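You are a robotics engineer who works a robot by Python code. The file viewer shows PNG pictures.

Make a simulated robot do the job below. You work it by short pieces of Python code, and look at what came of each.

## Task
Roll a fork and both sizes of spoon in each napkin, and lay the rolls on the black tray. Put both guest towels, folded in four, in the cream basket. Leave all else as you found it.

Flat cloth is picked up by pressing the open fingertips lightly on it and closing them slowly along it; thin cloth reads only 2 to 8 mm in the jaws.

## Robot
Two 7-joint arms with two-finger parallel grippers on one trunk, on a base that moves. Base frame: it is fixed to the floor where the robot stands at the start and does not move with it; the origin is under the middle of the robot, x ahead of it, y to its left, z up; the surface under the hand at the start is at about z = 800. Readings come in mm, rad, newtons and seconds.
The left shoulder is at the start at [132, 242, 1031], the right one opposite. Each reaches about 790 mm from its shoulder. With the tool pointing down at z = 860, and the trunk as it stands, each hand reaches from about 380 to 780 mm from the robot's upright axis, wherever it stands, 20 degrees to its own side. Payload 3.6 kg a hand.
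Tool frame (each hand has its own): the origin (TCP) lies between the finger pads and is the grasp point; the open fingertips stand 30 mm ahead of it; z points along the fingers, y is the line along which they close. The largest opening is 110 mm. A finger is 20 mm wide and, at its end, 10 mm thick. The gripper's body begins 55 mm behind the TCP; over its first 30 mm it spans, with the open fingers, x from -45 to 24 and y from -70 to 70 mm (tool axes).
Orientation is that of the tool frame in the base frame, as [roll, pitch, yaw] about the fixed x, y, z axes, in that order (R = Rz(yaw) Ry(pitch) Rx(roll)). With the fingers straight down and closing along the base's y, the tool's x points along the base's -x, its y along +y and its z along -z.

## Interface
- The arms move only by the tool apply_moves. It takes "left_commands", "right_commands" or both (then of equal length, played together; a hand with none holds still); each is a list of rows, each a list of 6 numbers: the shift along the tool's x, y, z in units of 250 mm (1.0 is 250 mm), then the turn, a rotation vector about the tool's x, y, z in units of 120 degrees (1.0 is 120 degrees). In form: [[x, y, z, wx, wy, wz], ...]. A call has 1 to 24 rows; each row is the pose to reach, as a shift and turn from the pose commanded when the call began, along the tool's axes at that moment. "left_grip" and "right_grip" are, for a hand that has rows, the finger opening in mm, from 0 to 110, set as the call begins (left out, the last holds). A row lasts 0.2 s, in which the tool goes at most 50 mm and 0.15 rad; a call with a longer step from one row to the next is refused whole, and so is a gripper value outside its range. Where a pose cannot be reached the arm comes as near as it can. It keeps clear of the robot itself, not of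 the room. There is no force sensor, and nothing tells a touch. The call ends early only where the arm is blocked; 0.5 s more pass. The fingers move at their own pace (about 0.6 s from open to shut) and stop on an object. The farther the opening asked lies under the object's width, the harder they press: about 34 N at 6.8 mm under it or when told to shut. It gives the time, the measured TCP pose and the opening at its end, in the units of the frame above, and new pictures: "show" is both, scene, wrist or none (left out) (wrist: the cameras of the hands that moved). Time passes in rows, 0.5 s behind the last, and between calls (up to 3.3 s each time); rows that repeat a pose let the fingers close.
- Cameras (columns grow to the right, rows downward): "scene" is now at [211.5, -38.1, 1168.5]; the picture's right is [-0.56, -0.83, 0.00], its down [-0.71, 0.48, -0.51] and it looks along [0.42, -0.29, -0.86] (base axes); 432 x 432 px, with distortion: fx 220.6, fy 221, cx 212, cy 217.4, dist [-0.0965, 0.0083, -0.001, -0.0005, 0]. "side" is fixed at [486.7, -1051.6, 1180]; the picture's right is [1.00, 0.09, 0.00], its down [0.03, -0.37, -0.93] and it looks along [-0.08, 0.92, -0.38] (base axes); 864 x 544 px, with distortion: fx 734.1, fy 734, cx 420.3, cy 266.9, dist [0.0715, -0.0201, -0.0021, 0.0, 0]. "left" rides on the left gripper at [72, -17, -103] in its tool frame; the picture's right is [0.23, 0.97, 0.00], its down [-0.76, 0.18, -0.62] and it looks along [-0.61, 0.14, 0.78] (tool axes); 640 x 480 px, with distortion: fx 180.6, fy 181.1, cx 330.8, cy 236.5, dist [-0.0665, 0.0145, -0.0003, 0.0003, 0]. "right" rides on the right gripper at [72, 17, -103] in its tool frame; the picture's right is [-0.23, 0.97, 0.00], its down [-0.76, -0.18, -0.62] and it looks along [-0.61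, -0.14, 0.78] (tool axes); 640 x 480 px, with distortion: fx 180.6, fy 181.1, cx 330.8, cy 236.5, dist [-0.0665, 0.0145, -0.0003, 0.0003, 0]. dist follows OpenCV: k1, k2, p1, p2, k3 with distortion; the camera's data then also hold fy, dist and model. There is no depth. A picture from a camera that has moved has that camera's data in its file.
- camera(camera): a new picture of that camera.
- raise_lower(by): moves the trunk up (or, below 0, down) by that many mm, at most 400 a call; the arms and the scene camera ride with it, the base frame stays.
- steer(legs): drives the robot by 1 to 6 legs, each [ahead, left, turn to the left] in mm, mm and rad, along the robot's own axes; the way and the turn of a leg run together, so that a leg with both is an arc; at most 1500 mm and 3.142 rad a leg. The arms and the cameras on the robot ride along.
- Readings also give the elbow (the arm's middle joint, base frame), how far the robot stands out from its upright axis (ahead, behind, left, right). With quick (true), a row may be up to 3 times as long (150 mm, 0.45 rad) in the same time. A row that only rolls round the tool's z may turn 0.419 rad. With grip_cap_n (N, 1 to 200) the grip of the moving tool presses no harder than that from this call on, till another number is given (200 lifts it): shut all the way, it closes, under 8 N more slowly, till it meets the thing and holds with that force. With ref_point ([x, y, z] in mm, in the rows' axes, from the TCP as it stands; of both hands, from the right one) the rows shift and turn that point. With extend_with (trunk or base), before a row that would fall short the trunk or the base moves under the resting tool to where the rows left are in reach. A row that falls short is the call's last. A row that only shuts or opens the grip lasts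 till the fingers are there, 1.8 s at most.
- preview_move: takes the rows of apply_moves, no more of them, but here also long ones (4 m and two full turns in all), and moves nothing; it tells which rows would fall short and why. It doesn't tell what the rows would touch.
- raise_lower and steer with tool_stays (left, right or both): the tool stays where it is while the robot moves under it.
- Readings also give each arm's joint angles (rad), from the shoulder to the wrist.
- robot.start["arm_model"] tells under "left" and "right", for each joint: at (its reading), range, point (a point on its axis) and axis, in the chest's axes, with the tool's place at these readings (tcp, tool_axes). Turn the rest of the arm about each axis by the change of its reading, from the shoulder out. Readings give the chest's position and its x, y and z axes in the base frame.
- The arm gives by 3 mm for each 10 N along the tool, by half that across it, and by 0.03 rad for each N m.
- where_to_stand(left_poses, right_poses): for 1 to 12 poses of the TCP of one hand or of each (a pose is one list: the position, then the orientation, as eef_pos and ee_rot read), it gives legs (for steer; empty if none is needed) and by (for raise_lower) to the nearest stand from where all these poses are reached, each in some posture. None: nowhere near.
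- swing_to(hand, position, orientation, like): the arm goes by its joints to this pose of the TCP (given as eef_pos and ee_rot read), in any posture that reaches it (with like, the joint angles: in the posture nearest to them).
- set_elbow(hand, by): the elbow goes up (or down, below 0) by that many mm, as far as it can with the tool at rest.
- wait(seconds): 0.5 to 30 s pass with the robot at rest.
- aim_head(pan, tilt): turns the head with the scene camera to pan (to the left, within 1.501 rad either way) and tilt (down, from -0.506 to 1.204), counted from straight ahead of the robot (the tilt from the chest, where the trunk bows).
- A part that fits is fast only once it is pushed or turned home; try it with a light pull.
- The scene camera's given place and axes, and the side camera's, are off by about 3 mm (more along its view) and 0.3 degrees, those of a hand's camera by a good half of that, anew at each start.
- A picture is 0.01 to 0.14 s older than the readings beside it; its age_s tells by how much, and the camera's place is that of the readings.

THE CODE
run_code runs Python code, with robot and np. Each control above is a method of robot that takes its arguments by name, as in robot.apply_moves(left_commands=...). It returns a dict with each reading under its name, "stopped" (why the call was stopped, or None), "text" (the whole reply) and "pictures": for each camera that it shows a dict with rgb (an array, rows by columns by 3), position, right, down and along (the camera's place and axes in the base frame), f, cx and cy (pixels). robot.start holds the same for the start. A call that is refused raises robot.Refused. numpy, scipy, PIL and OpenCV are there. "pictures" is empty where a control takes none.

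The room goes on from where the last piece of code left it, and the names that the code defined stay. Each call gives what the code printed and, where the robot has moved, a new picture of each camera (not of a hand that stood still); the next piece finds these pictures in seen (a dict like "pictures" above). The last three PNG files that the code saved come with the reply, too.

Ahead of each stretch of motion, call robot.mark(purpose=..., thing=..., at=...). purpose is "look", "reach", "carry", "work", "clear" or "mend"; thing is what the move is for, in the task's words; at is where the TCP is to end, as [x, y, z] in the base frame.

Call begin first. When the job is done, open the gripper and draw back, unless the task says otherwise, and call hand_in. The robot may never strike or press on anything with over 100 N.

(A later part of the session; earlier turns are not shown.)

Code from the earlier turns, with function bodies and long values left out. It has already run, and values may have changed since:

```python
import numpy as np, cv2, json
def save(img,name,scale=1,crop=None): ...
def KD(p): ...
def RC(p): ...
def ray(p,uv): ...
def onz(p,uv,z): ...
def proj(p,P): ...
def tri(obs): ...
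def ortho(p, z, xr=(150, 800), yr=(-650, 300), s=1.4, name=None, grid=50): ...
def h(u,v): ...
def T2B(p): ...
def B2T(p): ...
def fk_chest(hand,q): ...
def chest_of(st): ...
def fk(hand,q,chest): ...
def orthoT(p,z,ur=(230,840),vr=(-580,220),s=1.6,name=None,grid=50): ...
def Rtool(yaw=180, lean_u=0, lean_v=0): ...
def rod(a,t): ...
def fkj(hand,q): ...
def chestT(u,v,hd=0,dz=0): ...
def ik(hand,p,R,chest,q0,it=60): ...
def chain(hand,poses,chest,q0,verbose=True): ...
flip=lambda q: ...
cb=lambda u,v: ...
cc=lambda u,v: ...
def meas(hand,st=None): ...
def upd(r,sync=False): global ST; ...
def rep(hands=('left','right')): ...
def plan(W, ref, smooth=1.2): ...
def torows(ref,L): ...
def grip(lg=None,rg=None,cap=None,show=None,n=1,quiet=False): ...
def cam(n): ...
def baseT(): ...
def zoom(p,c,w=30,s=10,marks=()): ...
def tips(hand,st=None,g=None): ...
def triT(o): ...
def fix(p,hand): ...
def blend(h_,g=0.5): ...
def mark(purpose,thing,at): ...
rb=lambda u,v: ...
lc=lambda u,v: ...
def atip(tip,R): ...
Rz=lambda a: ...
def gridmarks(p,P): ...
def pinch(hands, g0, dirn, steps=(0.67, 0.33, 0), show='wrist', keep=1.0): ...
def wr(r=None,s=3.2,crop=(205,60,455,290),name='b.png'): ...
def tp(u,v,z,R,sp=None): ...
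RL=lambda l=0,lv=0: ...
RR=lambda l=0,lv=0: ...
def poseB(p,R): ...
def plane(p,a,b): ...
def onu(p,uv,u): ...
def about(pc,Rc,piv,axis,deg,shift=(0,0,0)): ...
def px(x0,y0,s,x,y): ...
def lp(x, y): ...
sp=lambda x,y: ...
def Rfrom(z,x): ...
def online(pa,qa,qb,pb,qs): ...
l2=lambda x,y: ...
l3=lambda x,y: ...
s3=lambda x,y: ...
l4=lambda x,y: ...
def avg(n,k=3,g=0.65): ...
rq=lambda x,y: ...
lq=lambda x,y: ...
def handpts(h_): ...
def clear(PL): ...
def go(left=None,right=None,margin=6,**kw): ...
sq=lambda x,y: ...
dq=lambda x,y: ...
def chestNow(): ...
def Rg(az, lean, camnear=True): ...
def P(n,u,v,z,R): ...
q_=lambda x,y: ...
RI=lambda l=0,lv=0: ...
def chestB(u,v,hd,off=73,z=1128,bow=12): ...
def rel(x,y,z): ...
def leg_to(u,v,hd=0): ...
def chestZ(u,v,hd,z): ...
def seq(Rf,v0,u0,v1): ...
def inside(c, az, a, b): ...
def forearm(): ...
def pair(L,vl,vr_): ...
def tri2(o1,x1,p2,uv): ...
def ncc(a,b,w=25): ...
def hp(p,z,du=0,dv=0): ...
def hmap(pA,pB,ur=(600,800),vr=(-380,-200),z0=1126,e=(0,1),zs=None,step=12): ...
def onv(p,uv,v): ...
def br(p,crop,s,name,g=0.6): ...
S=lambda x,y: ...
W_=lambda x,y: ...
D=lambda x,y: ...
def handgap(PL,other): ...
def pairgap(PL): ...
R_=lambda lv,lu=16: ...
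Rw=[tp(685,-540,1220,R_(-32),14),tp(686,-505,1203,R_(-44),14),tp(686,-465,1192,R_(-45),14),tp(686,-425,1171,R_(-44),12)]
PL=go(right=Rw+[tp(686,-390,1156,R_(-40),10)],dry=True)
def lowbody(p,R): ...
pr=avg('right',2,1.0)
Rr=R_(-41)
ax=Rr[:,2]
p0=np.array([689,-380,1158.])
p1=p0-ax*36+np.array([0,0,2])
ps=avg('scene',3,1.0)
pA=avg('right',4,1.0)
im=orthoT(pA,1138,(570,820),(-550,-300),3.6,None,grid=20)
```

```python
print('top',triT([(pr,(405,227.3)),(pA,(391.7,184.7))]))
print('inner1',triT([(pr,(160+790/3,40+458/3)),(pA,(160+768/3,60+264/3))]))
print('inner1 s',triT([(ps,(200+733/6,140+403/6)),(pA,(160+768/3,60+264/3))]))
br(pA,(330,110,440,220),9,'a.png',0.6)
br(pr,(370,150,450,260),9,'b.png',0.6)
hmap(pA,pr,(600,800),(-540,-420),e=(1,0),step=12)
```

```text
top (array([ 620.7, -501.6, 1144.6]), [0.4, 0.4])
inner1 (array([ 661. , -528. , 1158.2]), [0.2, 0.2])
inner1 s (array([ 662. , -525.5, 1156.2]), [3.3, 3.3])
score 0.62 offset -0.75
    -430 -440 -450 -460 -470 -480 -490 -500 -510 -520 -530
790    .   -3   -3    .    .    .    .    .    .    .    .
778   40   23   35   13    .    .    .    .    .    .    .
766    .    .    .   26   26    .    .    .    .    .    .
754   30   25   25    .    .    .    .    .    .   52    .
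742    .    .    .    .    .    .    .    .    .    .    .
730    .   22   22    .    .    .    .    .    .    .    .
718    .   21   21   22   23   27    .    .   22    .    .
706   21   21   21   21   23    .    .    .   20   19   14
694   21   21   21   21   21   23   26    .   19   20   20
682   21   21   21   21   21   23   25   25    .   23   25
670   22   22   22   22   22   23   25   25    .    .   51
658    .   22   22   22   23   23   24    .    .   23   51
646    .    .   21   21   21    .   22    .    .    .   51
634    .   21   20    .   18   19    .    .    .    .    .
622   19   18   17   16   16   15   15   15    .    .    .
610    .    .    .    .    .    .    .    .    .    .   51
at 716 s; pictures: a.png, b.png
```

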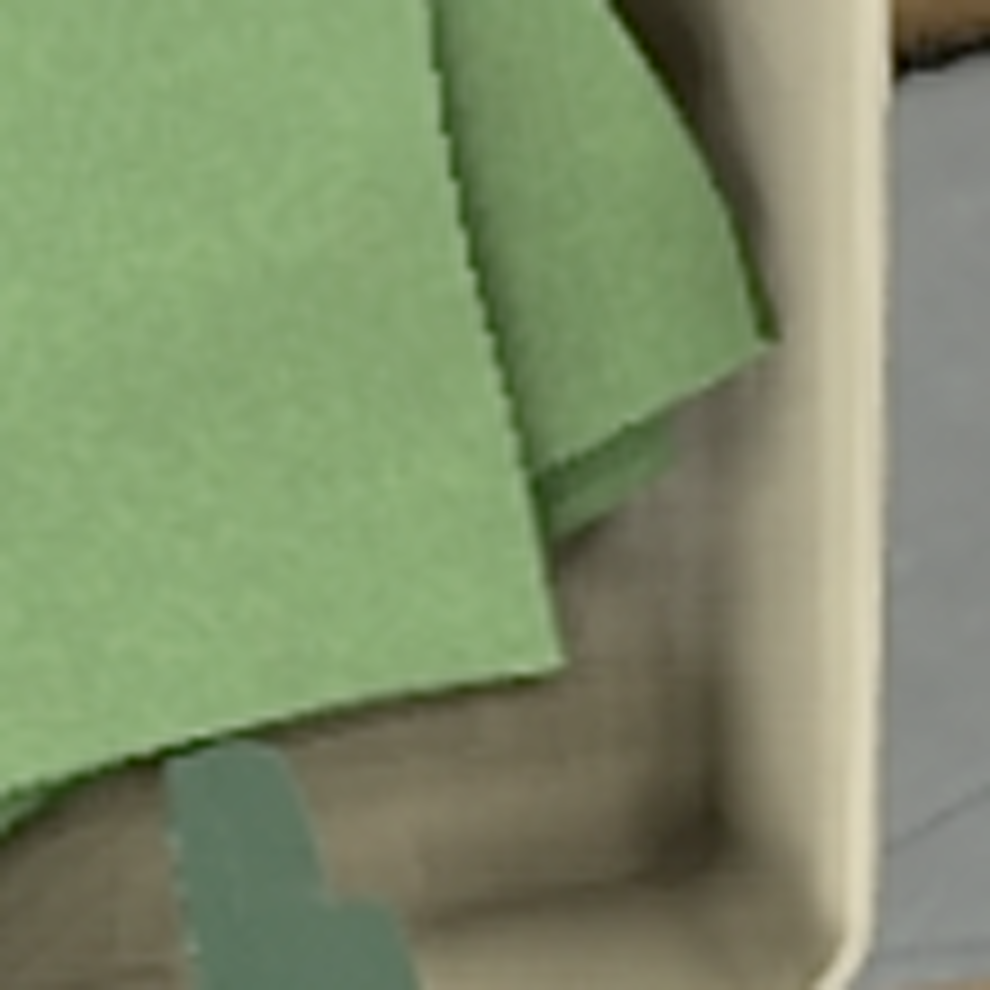

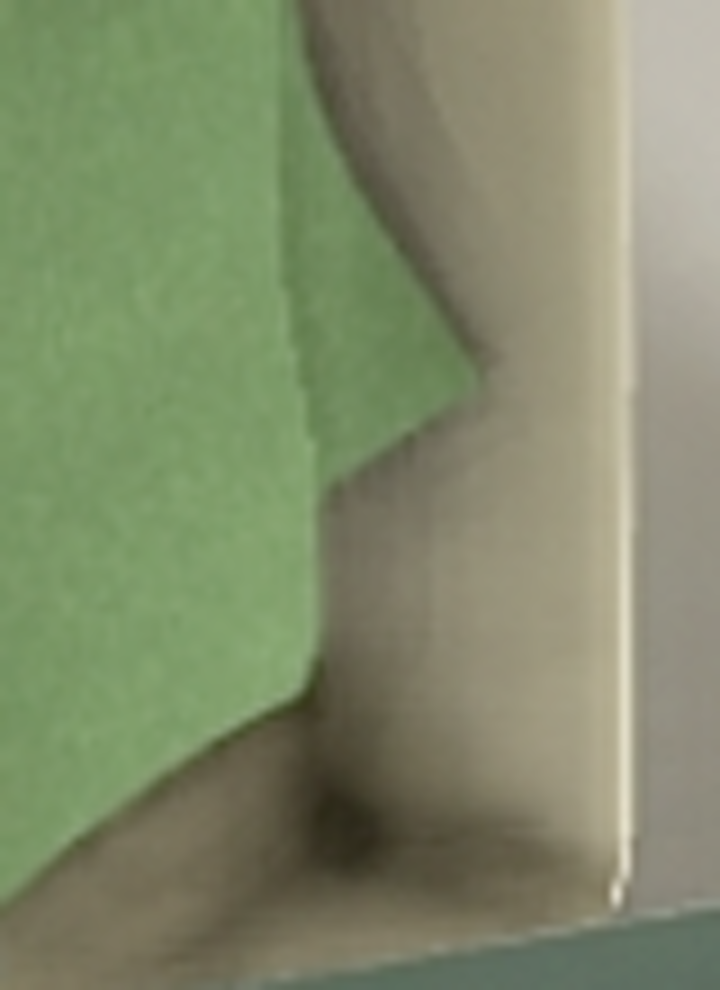

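```python
mark('mend','green guest towel',(668,-497,1177))
Rm=Rtool(90,9,0)
Rw=[tp(653,-478,1200,Rtool(75,9,0),22),tp(653,-490,1170,Rm,14),tp(653,-490,1156,Rm,8)]
PL=go(right=Rw+[tp(653,-490,1141,Rm,8),tp(680,-497,1147,Rm,8)],dry=True)
r=go(right=Rw,rg=80)
def tipsT(h_='right'):
    X=np.array([B2T(x) for x in tips(h_)]);return X[:2].mean(0).round(1),X[4:6].mean(0).round(1)
print(tipsT())
pB=avg('right',4,1.0);br(pB,(180,60,500,320),3.4,'b.png',0.6)
hmap(pA,pB,(590,800),(-540,-400),e=(0.7,0.7),step=10)
```

```text
clearance {'right': (36.1, 'body', 'basket front', 16)}
21 rows; every row is in reach
right T [ 647.  -490.4 1184.9] d [-1.3 -0.4 -0.7] da 0.3 grip 80.1 q [ 1.72  0.68 -1.8   1.25 -1.98  1.57 -1.47] elb [ 359. -617. 1405.]
(array([ 612.1, -490.5, 1149.1]), array([ 691.2, -490.1, 1161.5]))
score 0.78 offset -3.0
    -410 -420 -430 -440 -450 -460 -470 -480 -490 -500 -510 -520 -530
790   -2    .    .    .    .    .    4    .    .    .    .    .    .
780    .   24    .    .   12    .    .    .    .    .    .    .    .
770    .    .    .    .    .   24   24   26    .    .    .    .    .
760   21   23   25   26   25   24    .    .    .    .    .   -2    .
750    .    .   26   27   29   32   36   41   40    .    .    .   53
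740   33   28   25   22   22    .    .   35   34    .    .    .    .
730    .   24   21   19   19   20   21   26   27    .    .    .    .
720   21   19   18   18   18   18   20   23   25    .    .    .    .
710   18   18   17   17   17   18   19    .    .    .    .    .    .
700   17   17   17   17   17   17   18    .    .    .    .   16    .
690   17   17   17   17   17   17   18   19   22   21   17   17   18
680   17   17   17   17   17   17   18   18   22   22   16   20   22
670   17   17   17   17   17   18   18   20   22   22    .   24   48
660   18   18   17   18   18   18   19   20   22   22   18   13   48
650   18   18   18   17   18   18   18   20   20   20   17   10   14
640   18   18   18   17   16   17   17   17   19   19   17   55   49
630   18   16   16   14   14   13   12    .    .   18   16    .   49
620   15   13   12   10    7    6    5    5    5    3   14    .   49
610   11   10    9    3    0    0    1    0    2    3    .    .   49
600   -3   -3    .    .    .    .    .    .    .    .    .   36   49
at 720 s; pictures: scene, right, side, b.png
```

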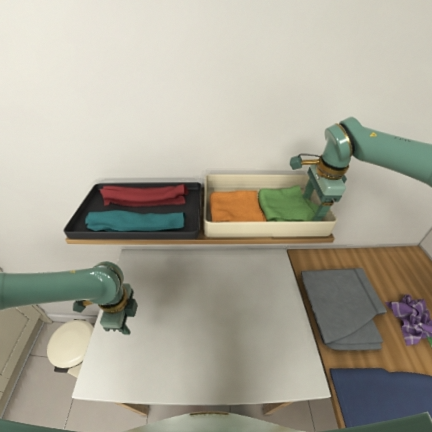

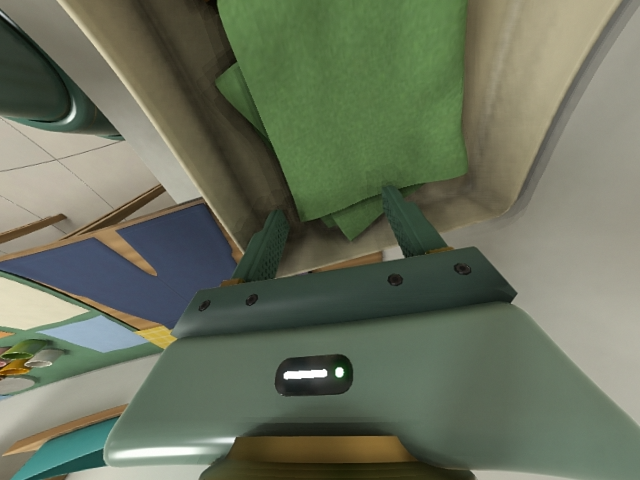

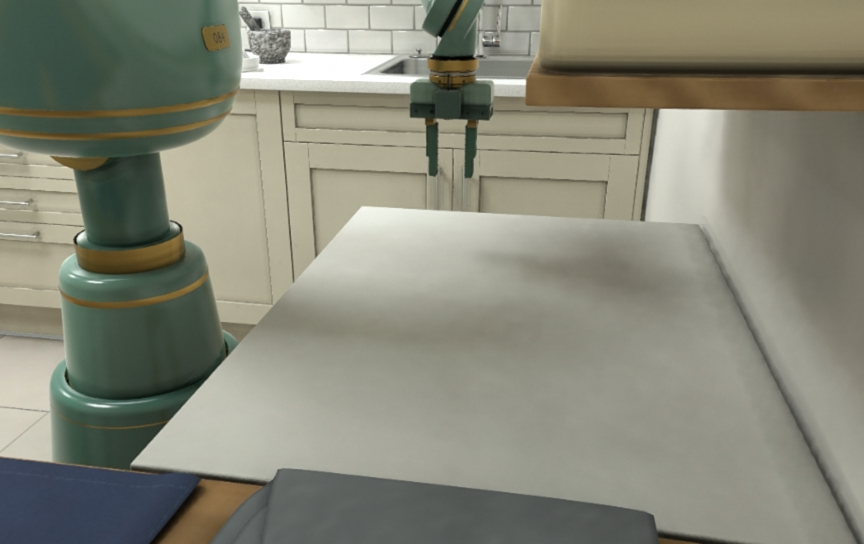

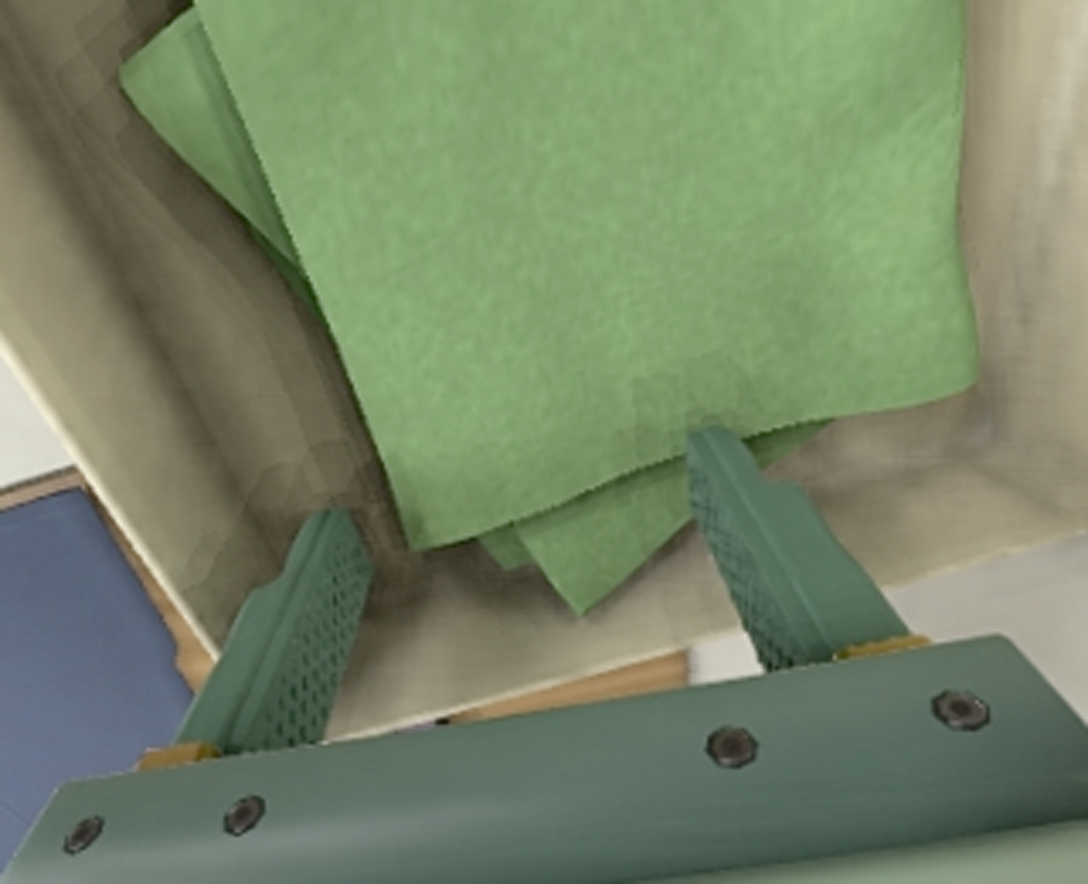

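```python
print('top',triT([(pB,(180+413/3.4,60+549/3.4)),(pA,(391.7,184.7))]))
print('inner1',triT([(pB,(180+583/3.4,60+615/3.4)),(pA,(160+768/3,60+264/3))]))
print('inner2',triT([(pB,(180+505/3.4,60+570/3.4)),(pA,(330+670/9,110+465/9))]))
r=go(right=[tp(654,-490,1141,Rm,8),tp(661,-490,1141,Rm,5),tp(674,-493,1144,Rm,4)],smooth=0.8)
print(tipsT())
pC=avg('right',3,1.0);br(pC,(180,60,500,320),3.4,'b.png',0.6)
ps=avg('scene',3,1.0);br(ps,(240,160,350,240),8,'a.png',0.8)
```

```text
top (array([ 619.8, -502.4, 1143.4]), [1.0, 1.0])
inner1 (array([ 660.2, -528.8, 1158. ]), [1.1, 1.1])
inner2 (array([ 642.8, -523. , 1134.3]), [1.6, 1.6])
right T [ 670.6 -493.3 1174.1] d [ 1.2 -0.3  0.5] da 0.3 grip 80.1 q [ 1.68  0.61 -1.79  1.09 -1.96  1.56 -1.55] elb [ 371. -597. 1395.]
(array([ 635.6, -493.4, 1138.3]), array([ 714.8, -493.1, 1150.7]))
at 721 s; pictures: scene, right, side, b.png, a.png
```

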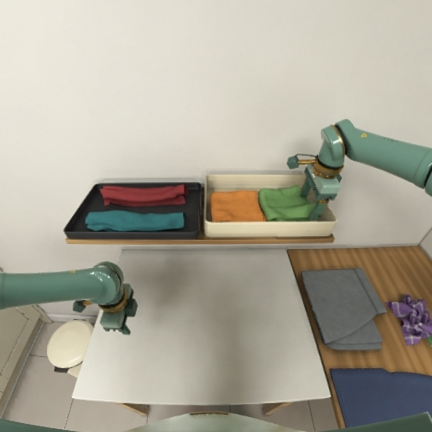

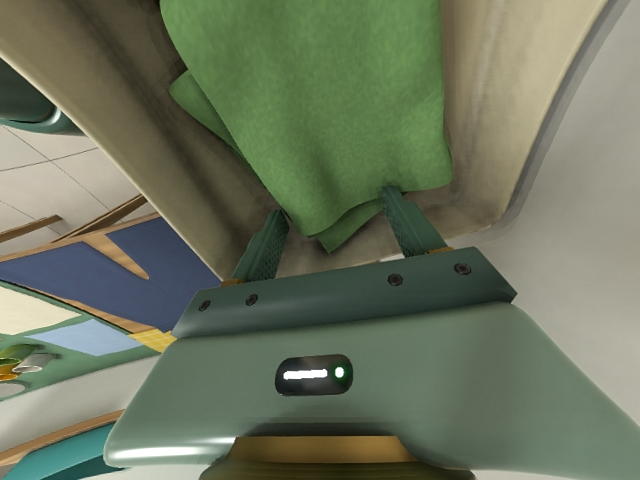

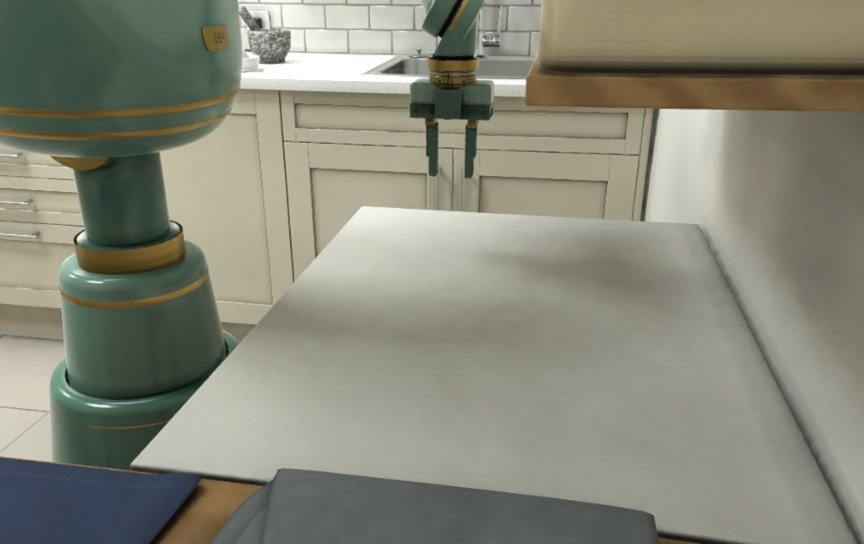

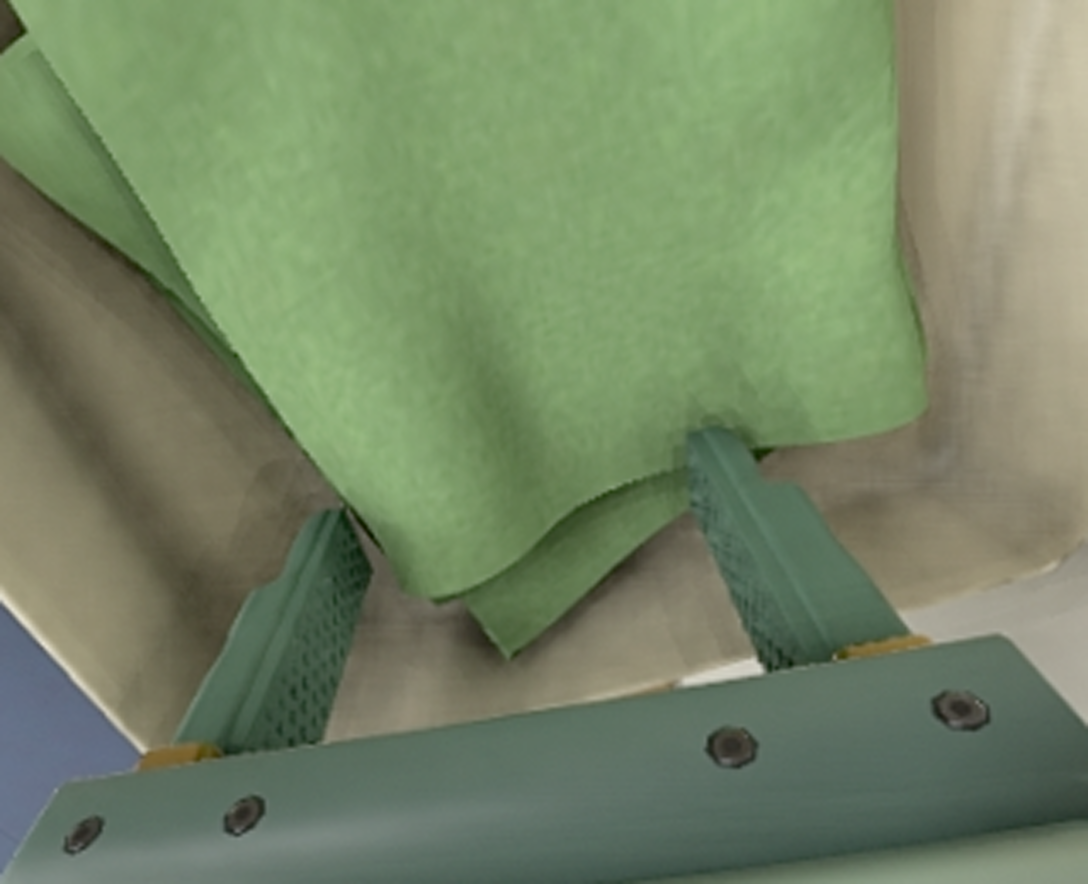

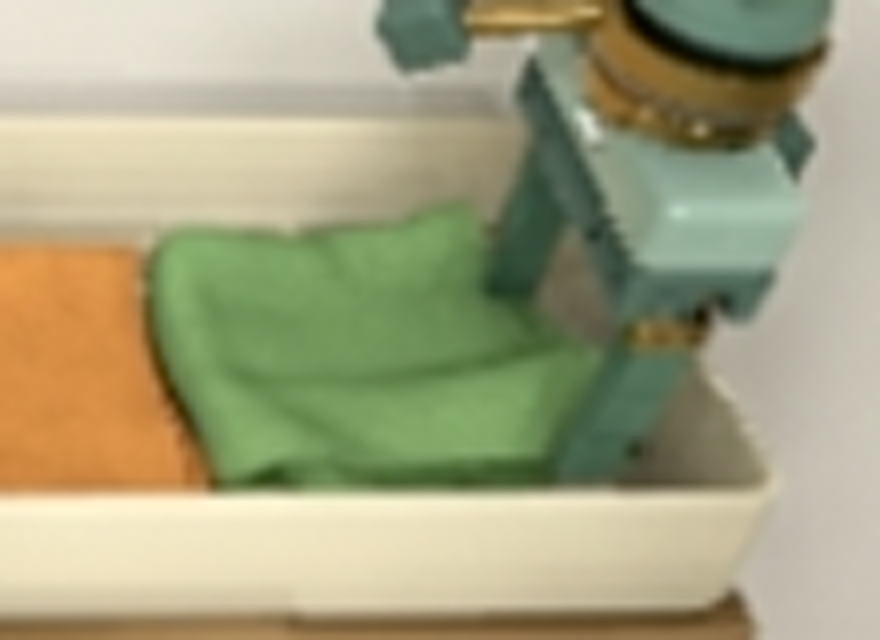

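```python
jaw=np.array([np.cos(np.radians(9)),0,np.sin(np.radians(9))])
c0=np.array([674,-493,1144.])
for g in (92,104):
    c=c0+jaw*(g-80)/2+np.array([0,0,-0.5])
    r=go(right=[tp(*c,Rm,10)],rg=g,contact=True,smooth=0.1,quiet=True)
print(tipsT())
pC=avg('right',3,1.0);br(pC,(150,0,500,320),3.1,'b.png',0.6)
ps=avg('scene',3,1.0);br(ps,(240,160,350,240),8,'a.png',0.8)
```

```text
(array([ 635. , -493. , 1136.7]), array([ 737.9, -492.5, 1152.6]))
at 723 s; pictures: scene, right, side, b.png, a.png
```

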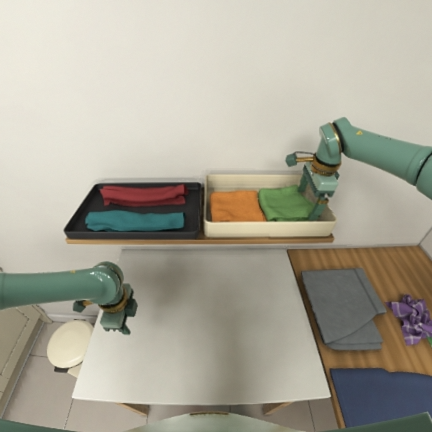

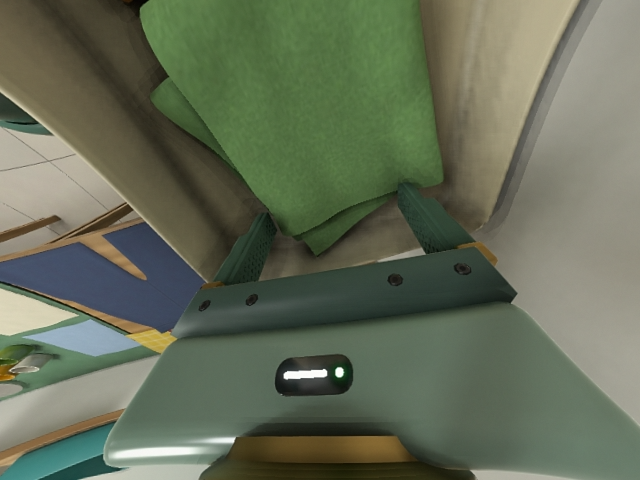

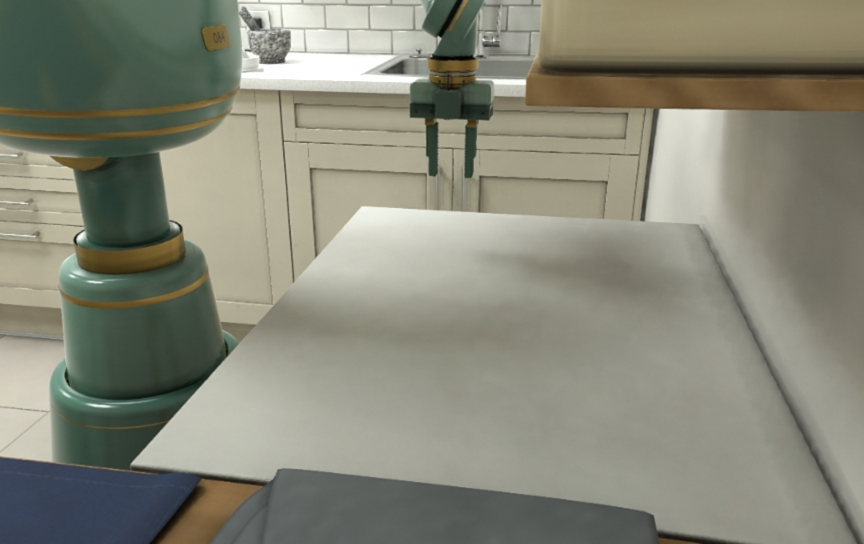

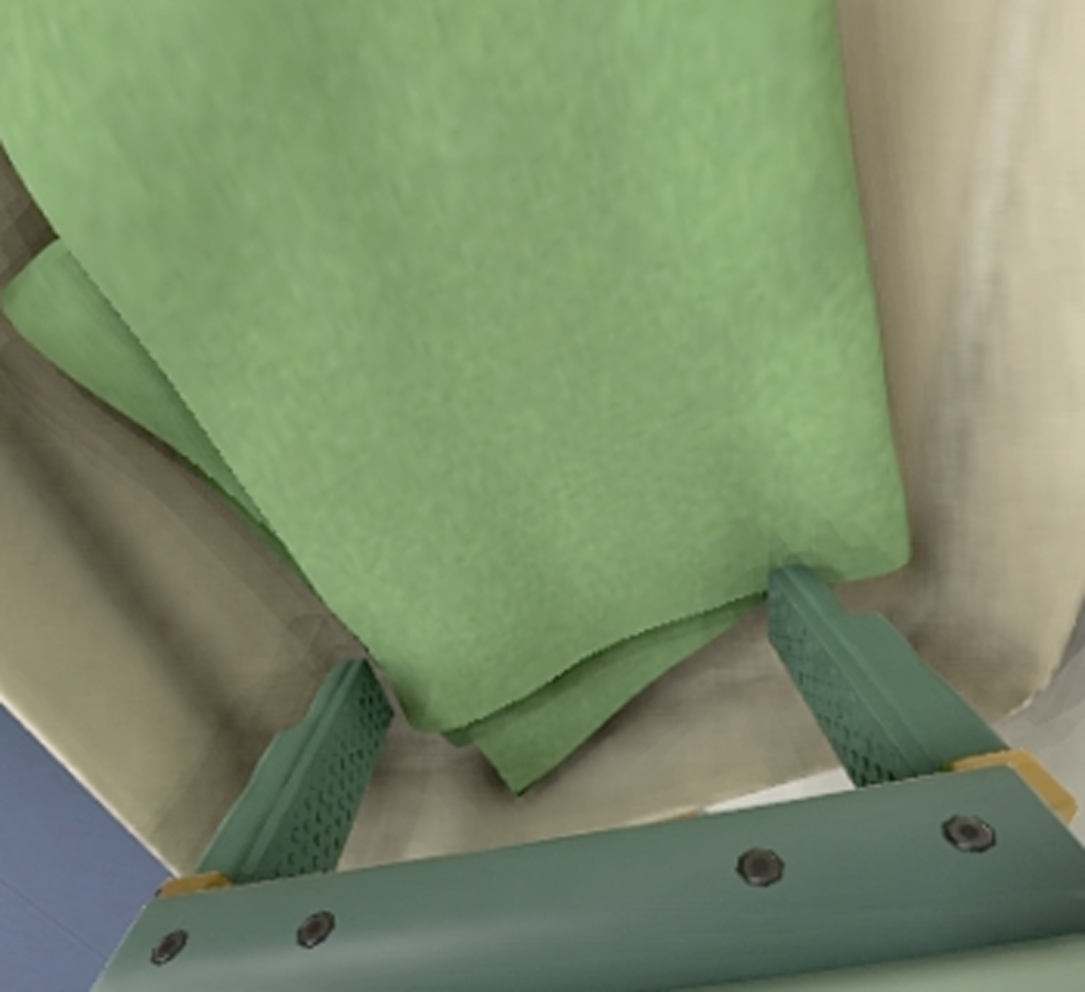

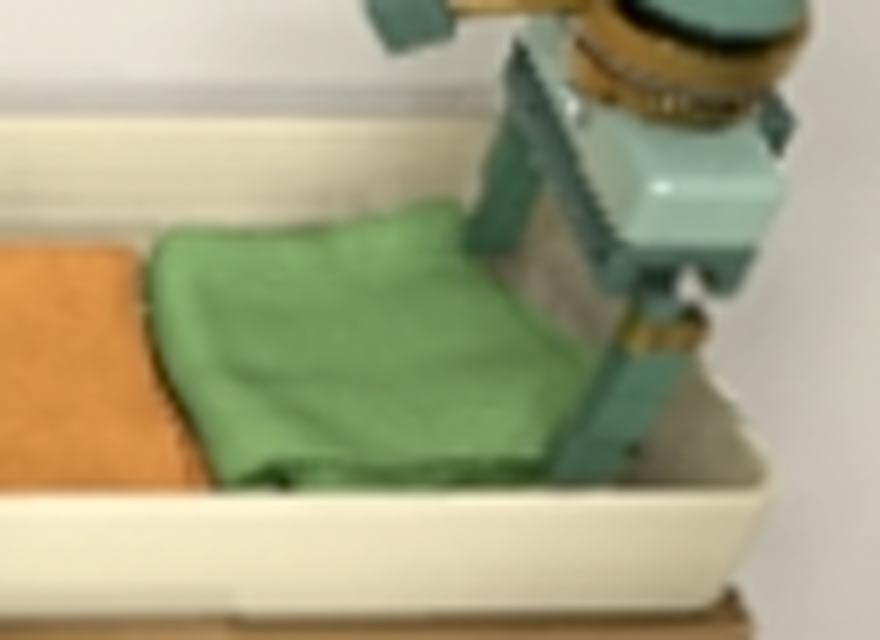

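```python
Rm2=Rtool(93,7.3,0)
r=go(right=[tp(692,-490.5,1147.5,Rm,4),tp(699,-488,1148.3,Rm2,4)],rg=109,contact=True,smooth=0.5)
print(tipsT())
pC=avg('right',3,1.0);br(pC,(120,0,500,320),2.9,'b.png',0.6)
ps=avg('scene',3,1.0);br(ps,(240,160,350,240),8,'a.png',0.8)
im=orthoT(pC,1143,(570,820),(-550,-300),3.6,None,grid=20);save(np.clip((im/255.)**0.7*300-25,0,255).astype(np.uint8),'o.png')
```

```text
right T [ 697.1 -488.9 1178.6] d [ 1.9 -0.9  0.5] da 0.3 grip 109.0 q [ 1.67  0.46 -1.8   0.83 -1.91  1.6  -1.75] elb [ 393. -560. 1391.]
(array([ 647.1, -491.8, 1141.8]), array([ 755. , -486.2, 1156. ]))
at 724 s; pictures: scene, right, side, b.png, a.png, o.png
```

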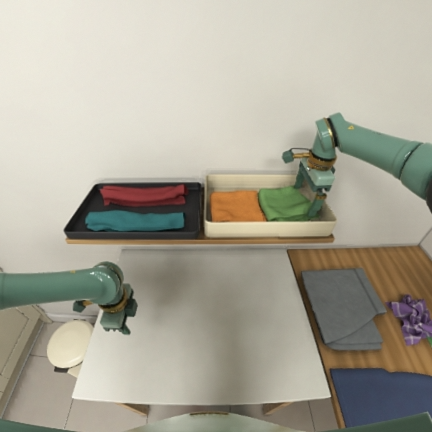

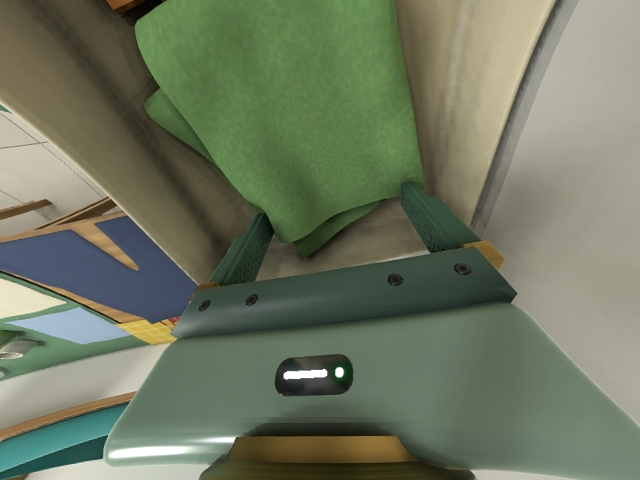

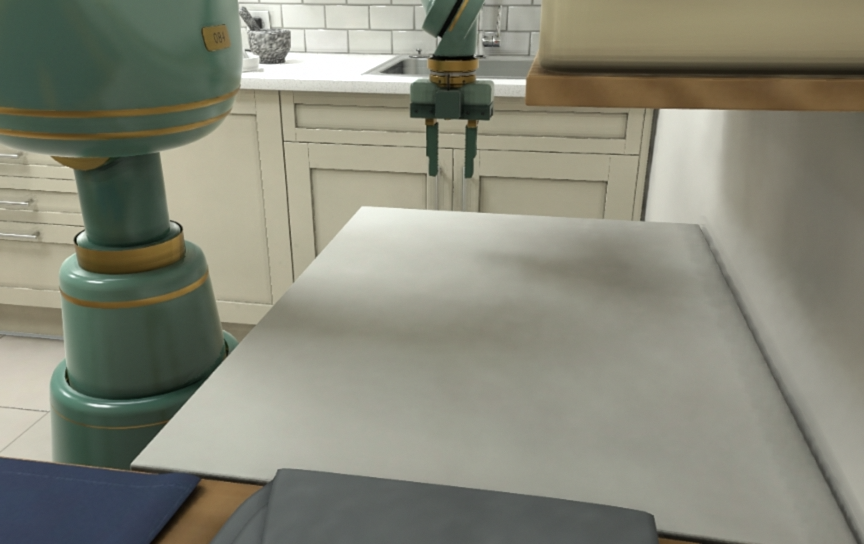

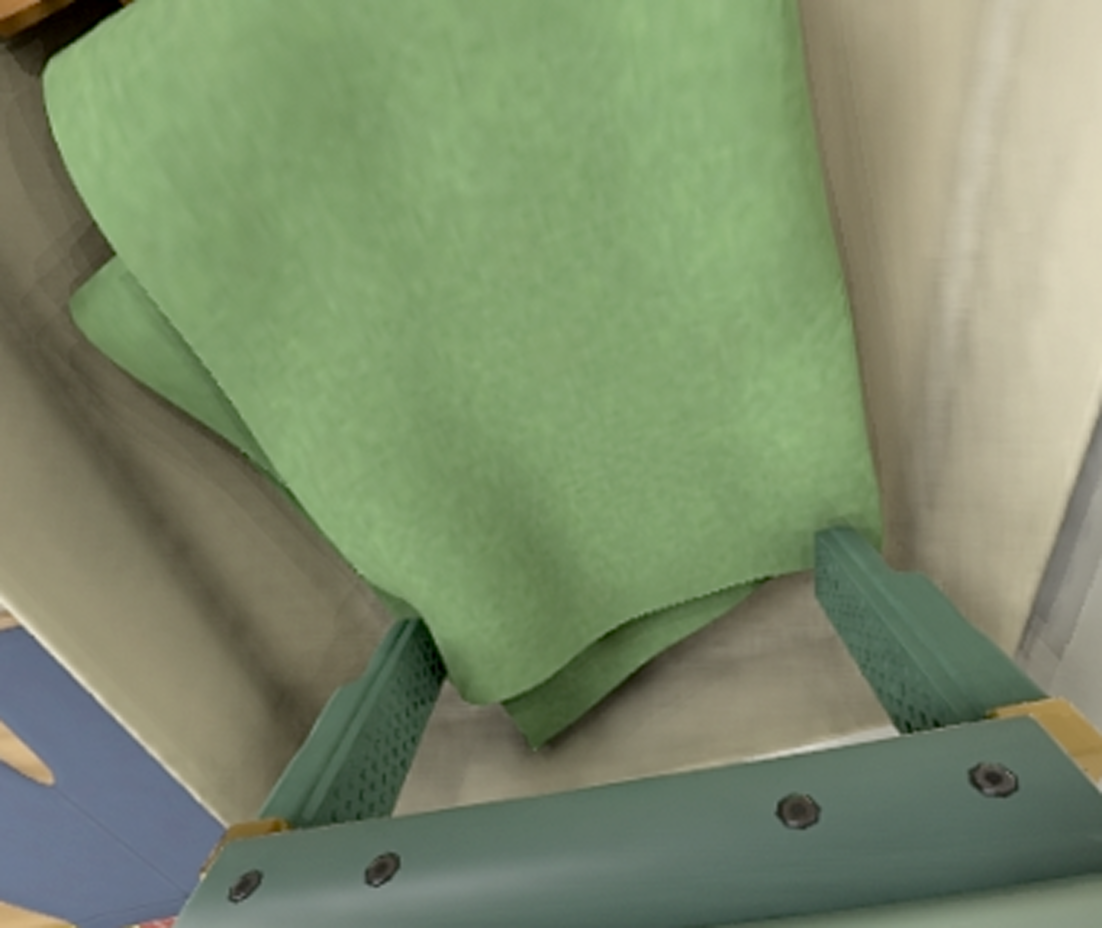

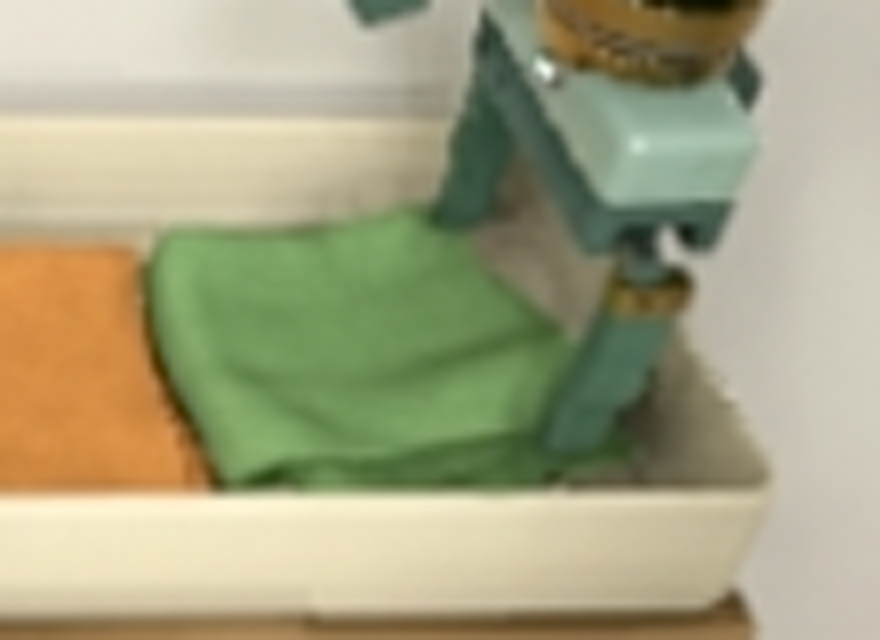

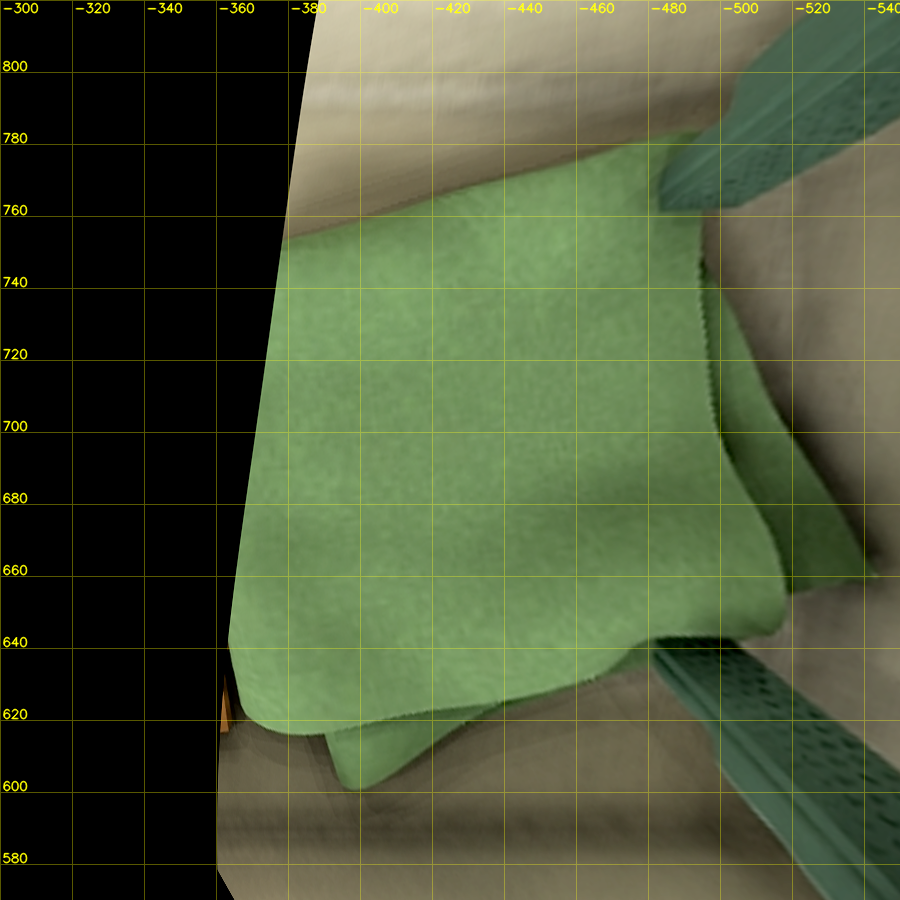

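```python
mark('clear','green guest towel',(640,-445,1255))
r=go(right=[tp(697,-488,1160,Rm2,6),tp(690,-484,1182,Rm2,14),tp(655,-450,1228,Rtool(70,6,0),26)],contact=True,smooth=0.9)
pD=avg('right',4,1.0);br(pD,(140,0,500,300),3,'b.png',0.6)
ps=avg('scene',3,1.0);br(ps,(200,150,350,245),7,'a.png',0.8)
im=orthoT(pD,1143,(570,820),(-550,-300),3.6,None,grid=20);save(np.clip((im/255.)**0.7*300-25,0,255).astype(np.uint8),'o.png')
```

```text
right T [ 653.9 -449.9 1257.3] d [ 2.   0.1 -0.5] da 0.2 grip 109.0 q [ 1.84  0.54 -1.8   1.14 -1.96  1.79 -1.21] elb [ 376. -582. 1442.]
at 726 s; pictures: scene, right, side, b.png, a.png, o.png
```

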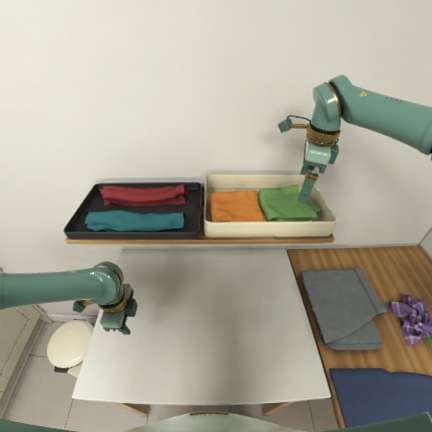

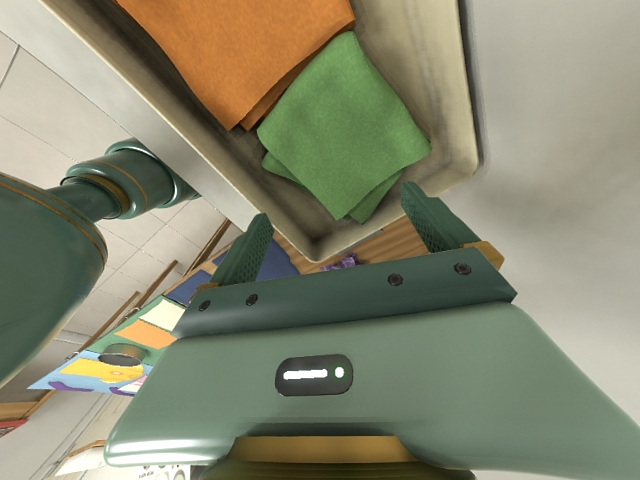

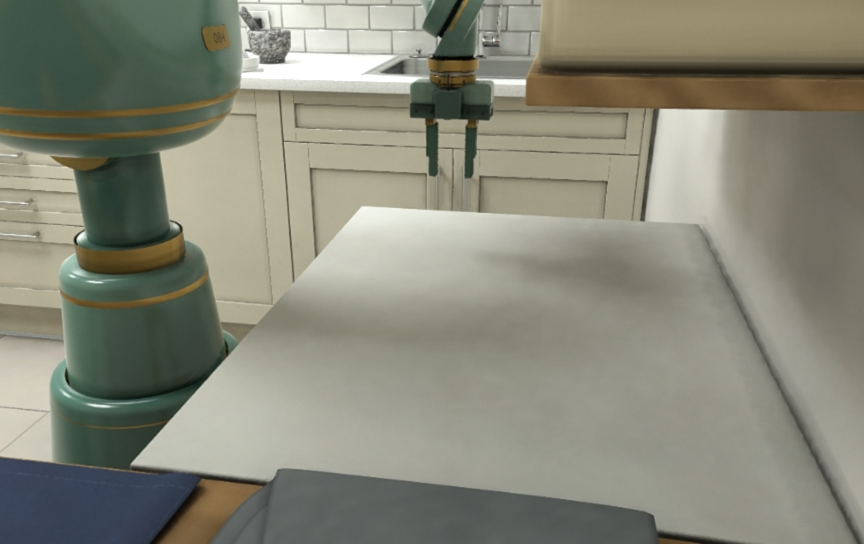

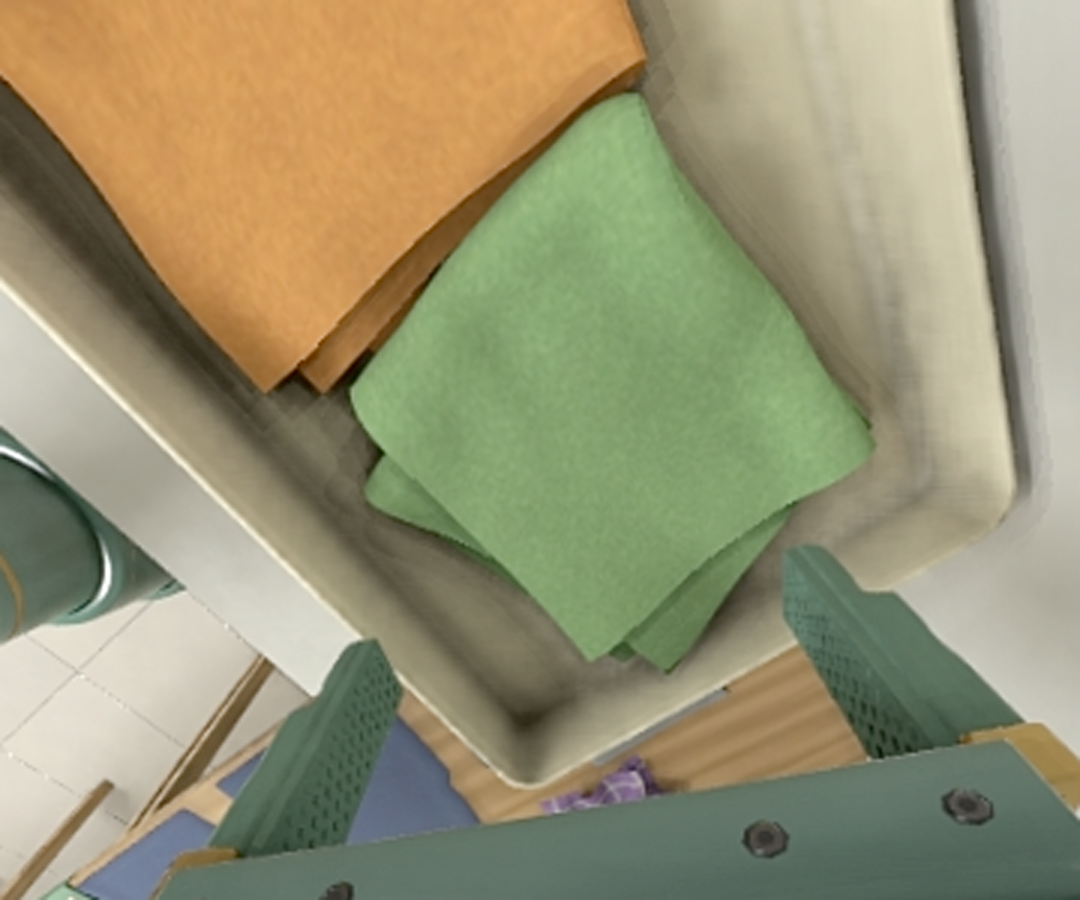

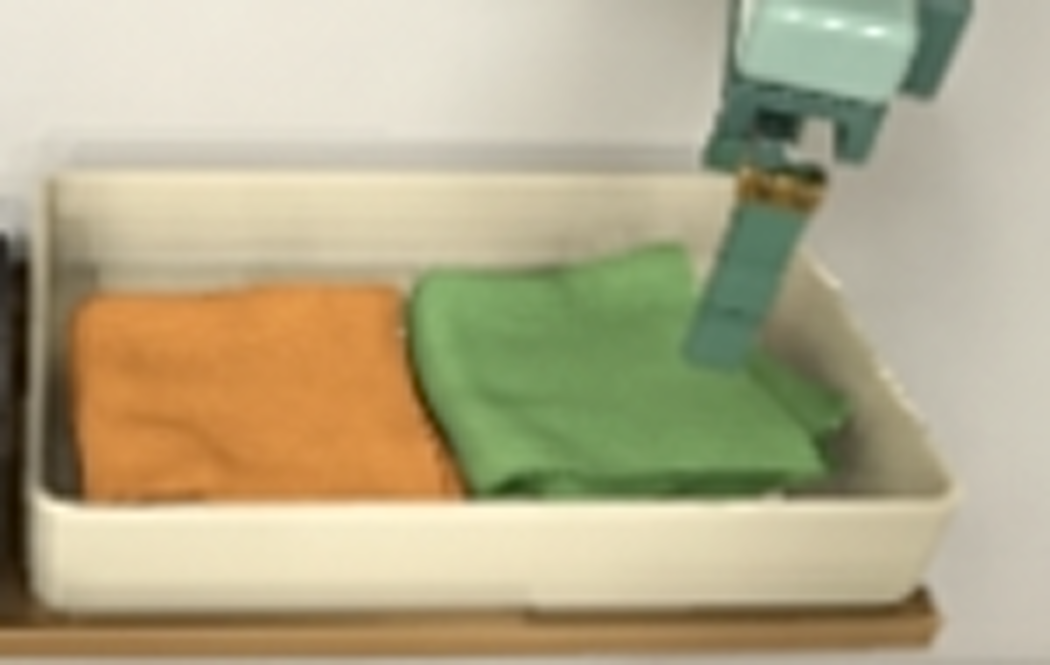

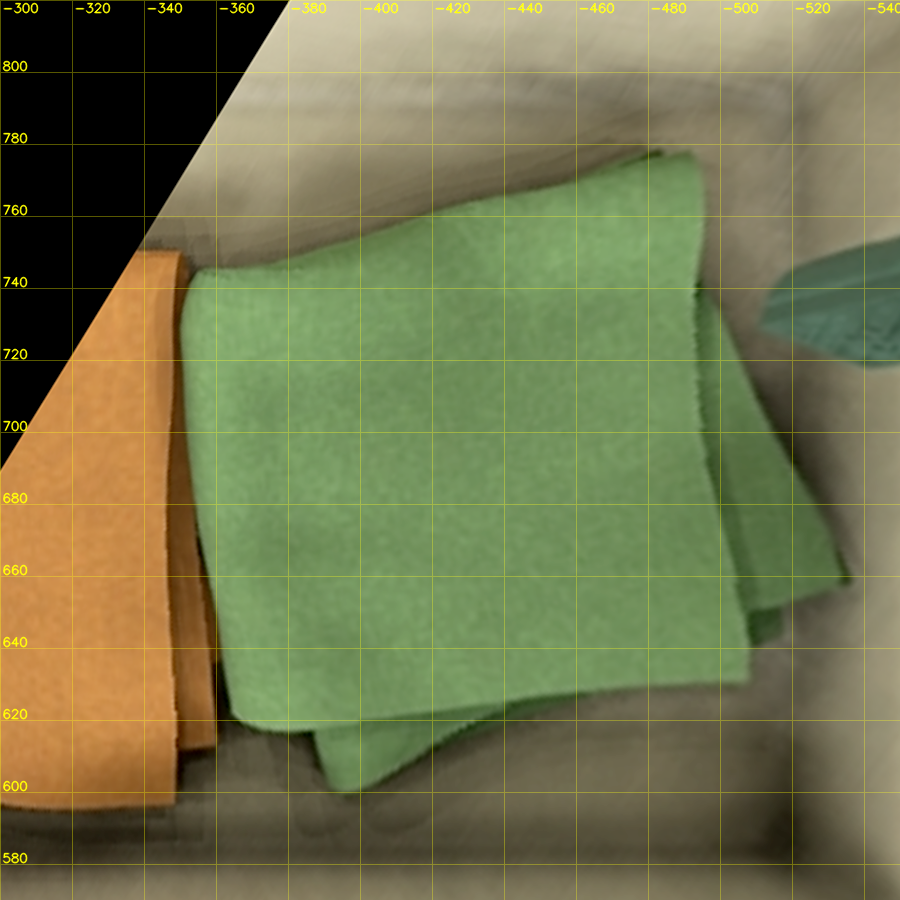

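```python
ps=avg('scene',8,1.0)
print('top',triT([(pD,(140+592/3,660/3)),(ps,(200+828/7,150+474/7))]))
print('inner1',triT([(pD,(140+670/3,673/3)),(ps,(200+853/7,150+410/7))]))
for uv in [(850,470),(865,460),(874,445)]:
    print('crest',uv,triT([(pD,(140+uv[0]/3,uv[1]/3)),(ps,(200+682/7,150+247/7))]))
br(ps,(55,165,215,250),6.5,'a.png',0.7)
br(ps,(250,170,330,230),13,'b.png',0.8)
```

```text
top (array([ 632.9, -506. , 1142.1]), [2.5, 2.5])
inner1 (array([ 661.1, -525.3, 1153.4]), [4.0, 4.0])
crest (850, 470) (array([ 755.5, -477.2, 1169.9]), [4.3, 4.3])
crest (865, 460) (array([ 763.7, -480.4, 1164.4]), [3.7, 3.7])
crest (874, 445) (array([ 770.4, -481.6, 1159.6]), [1.7, 1.7])
at 726 s; pictures: a.png, b.png
```

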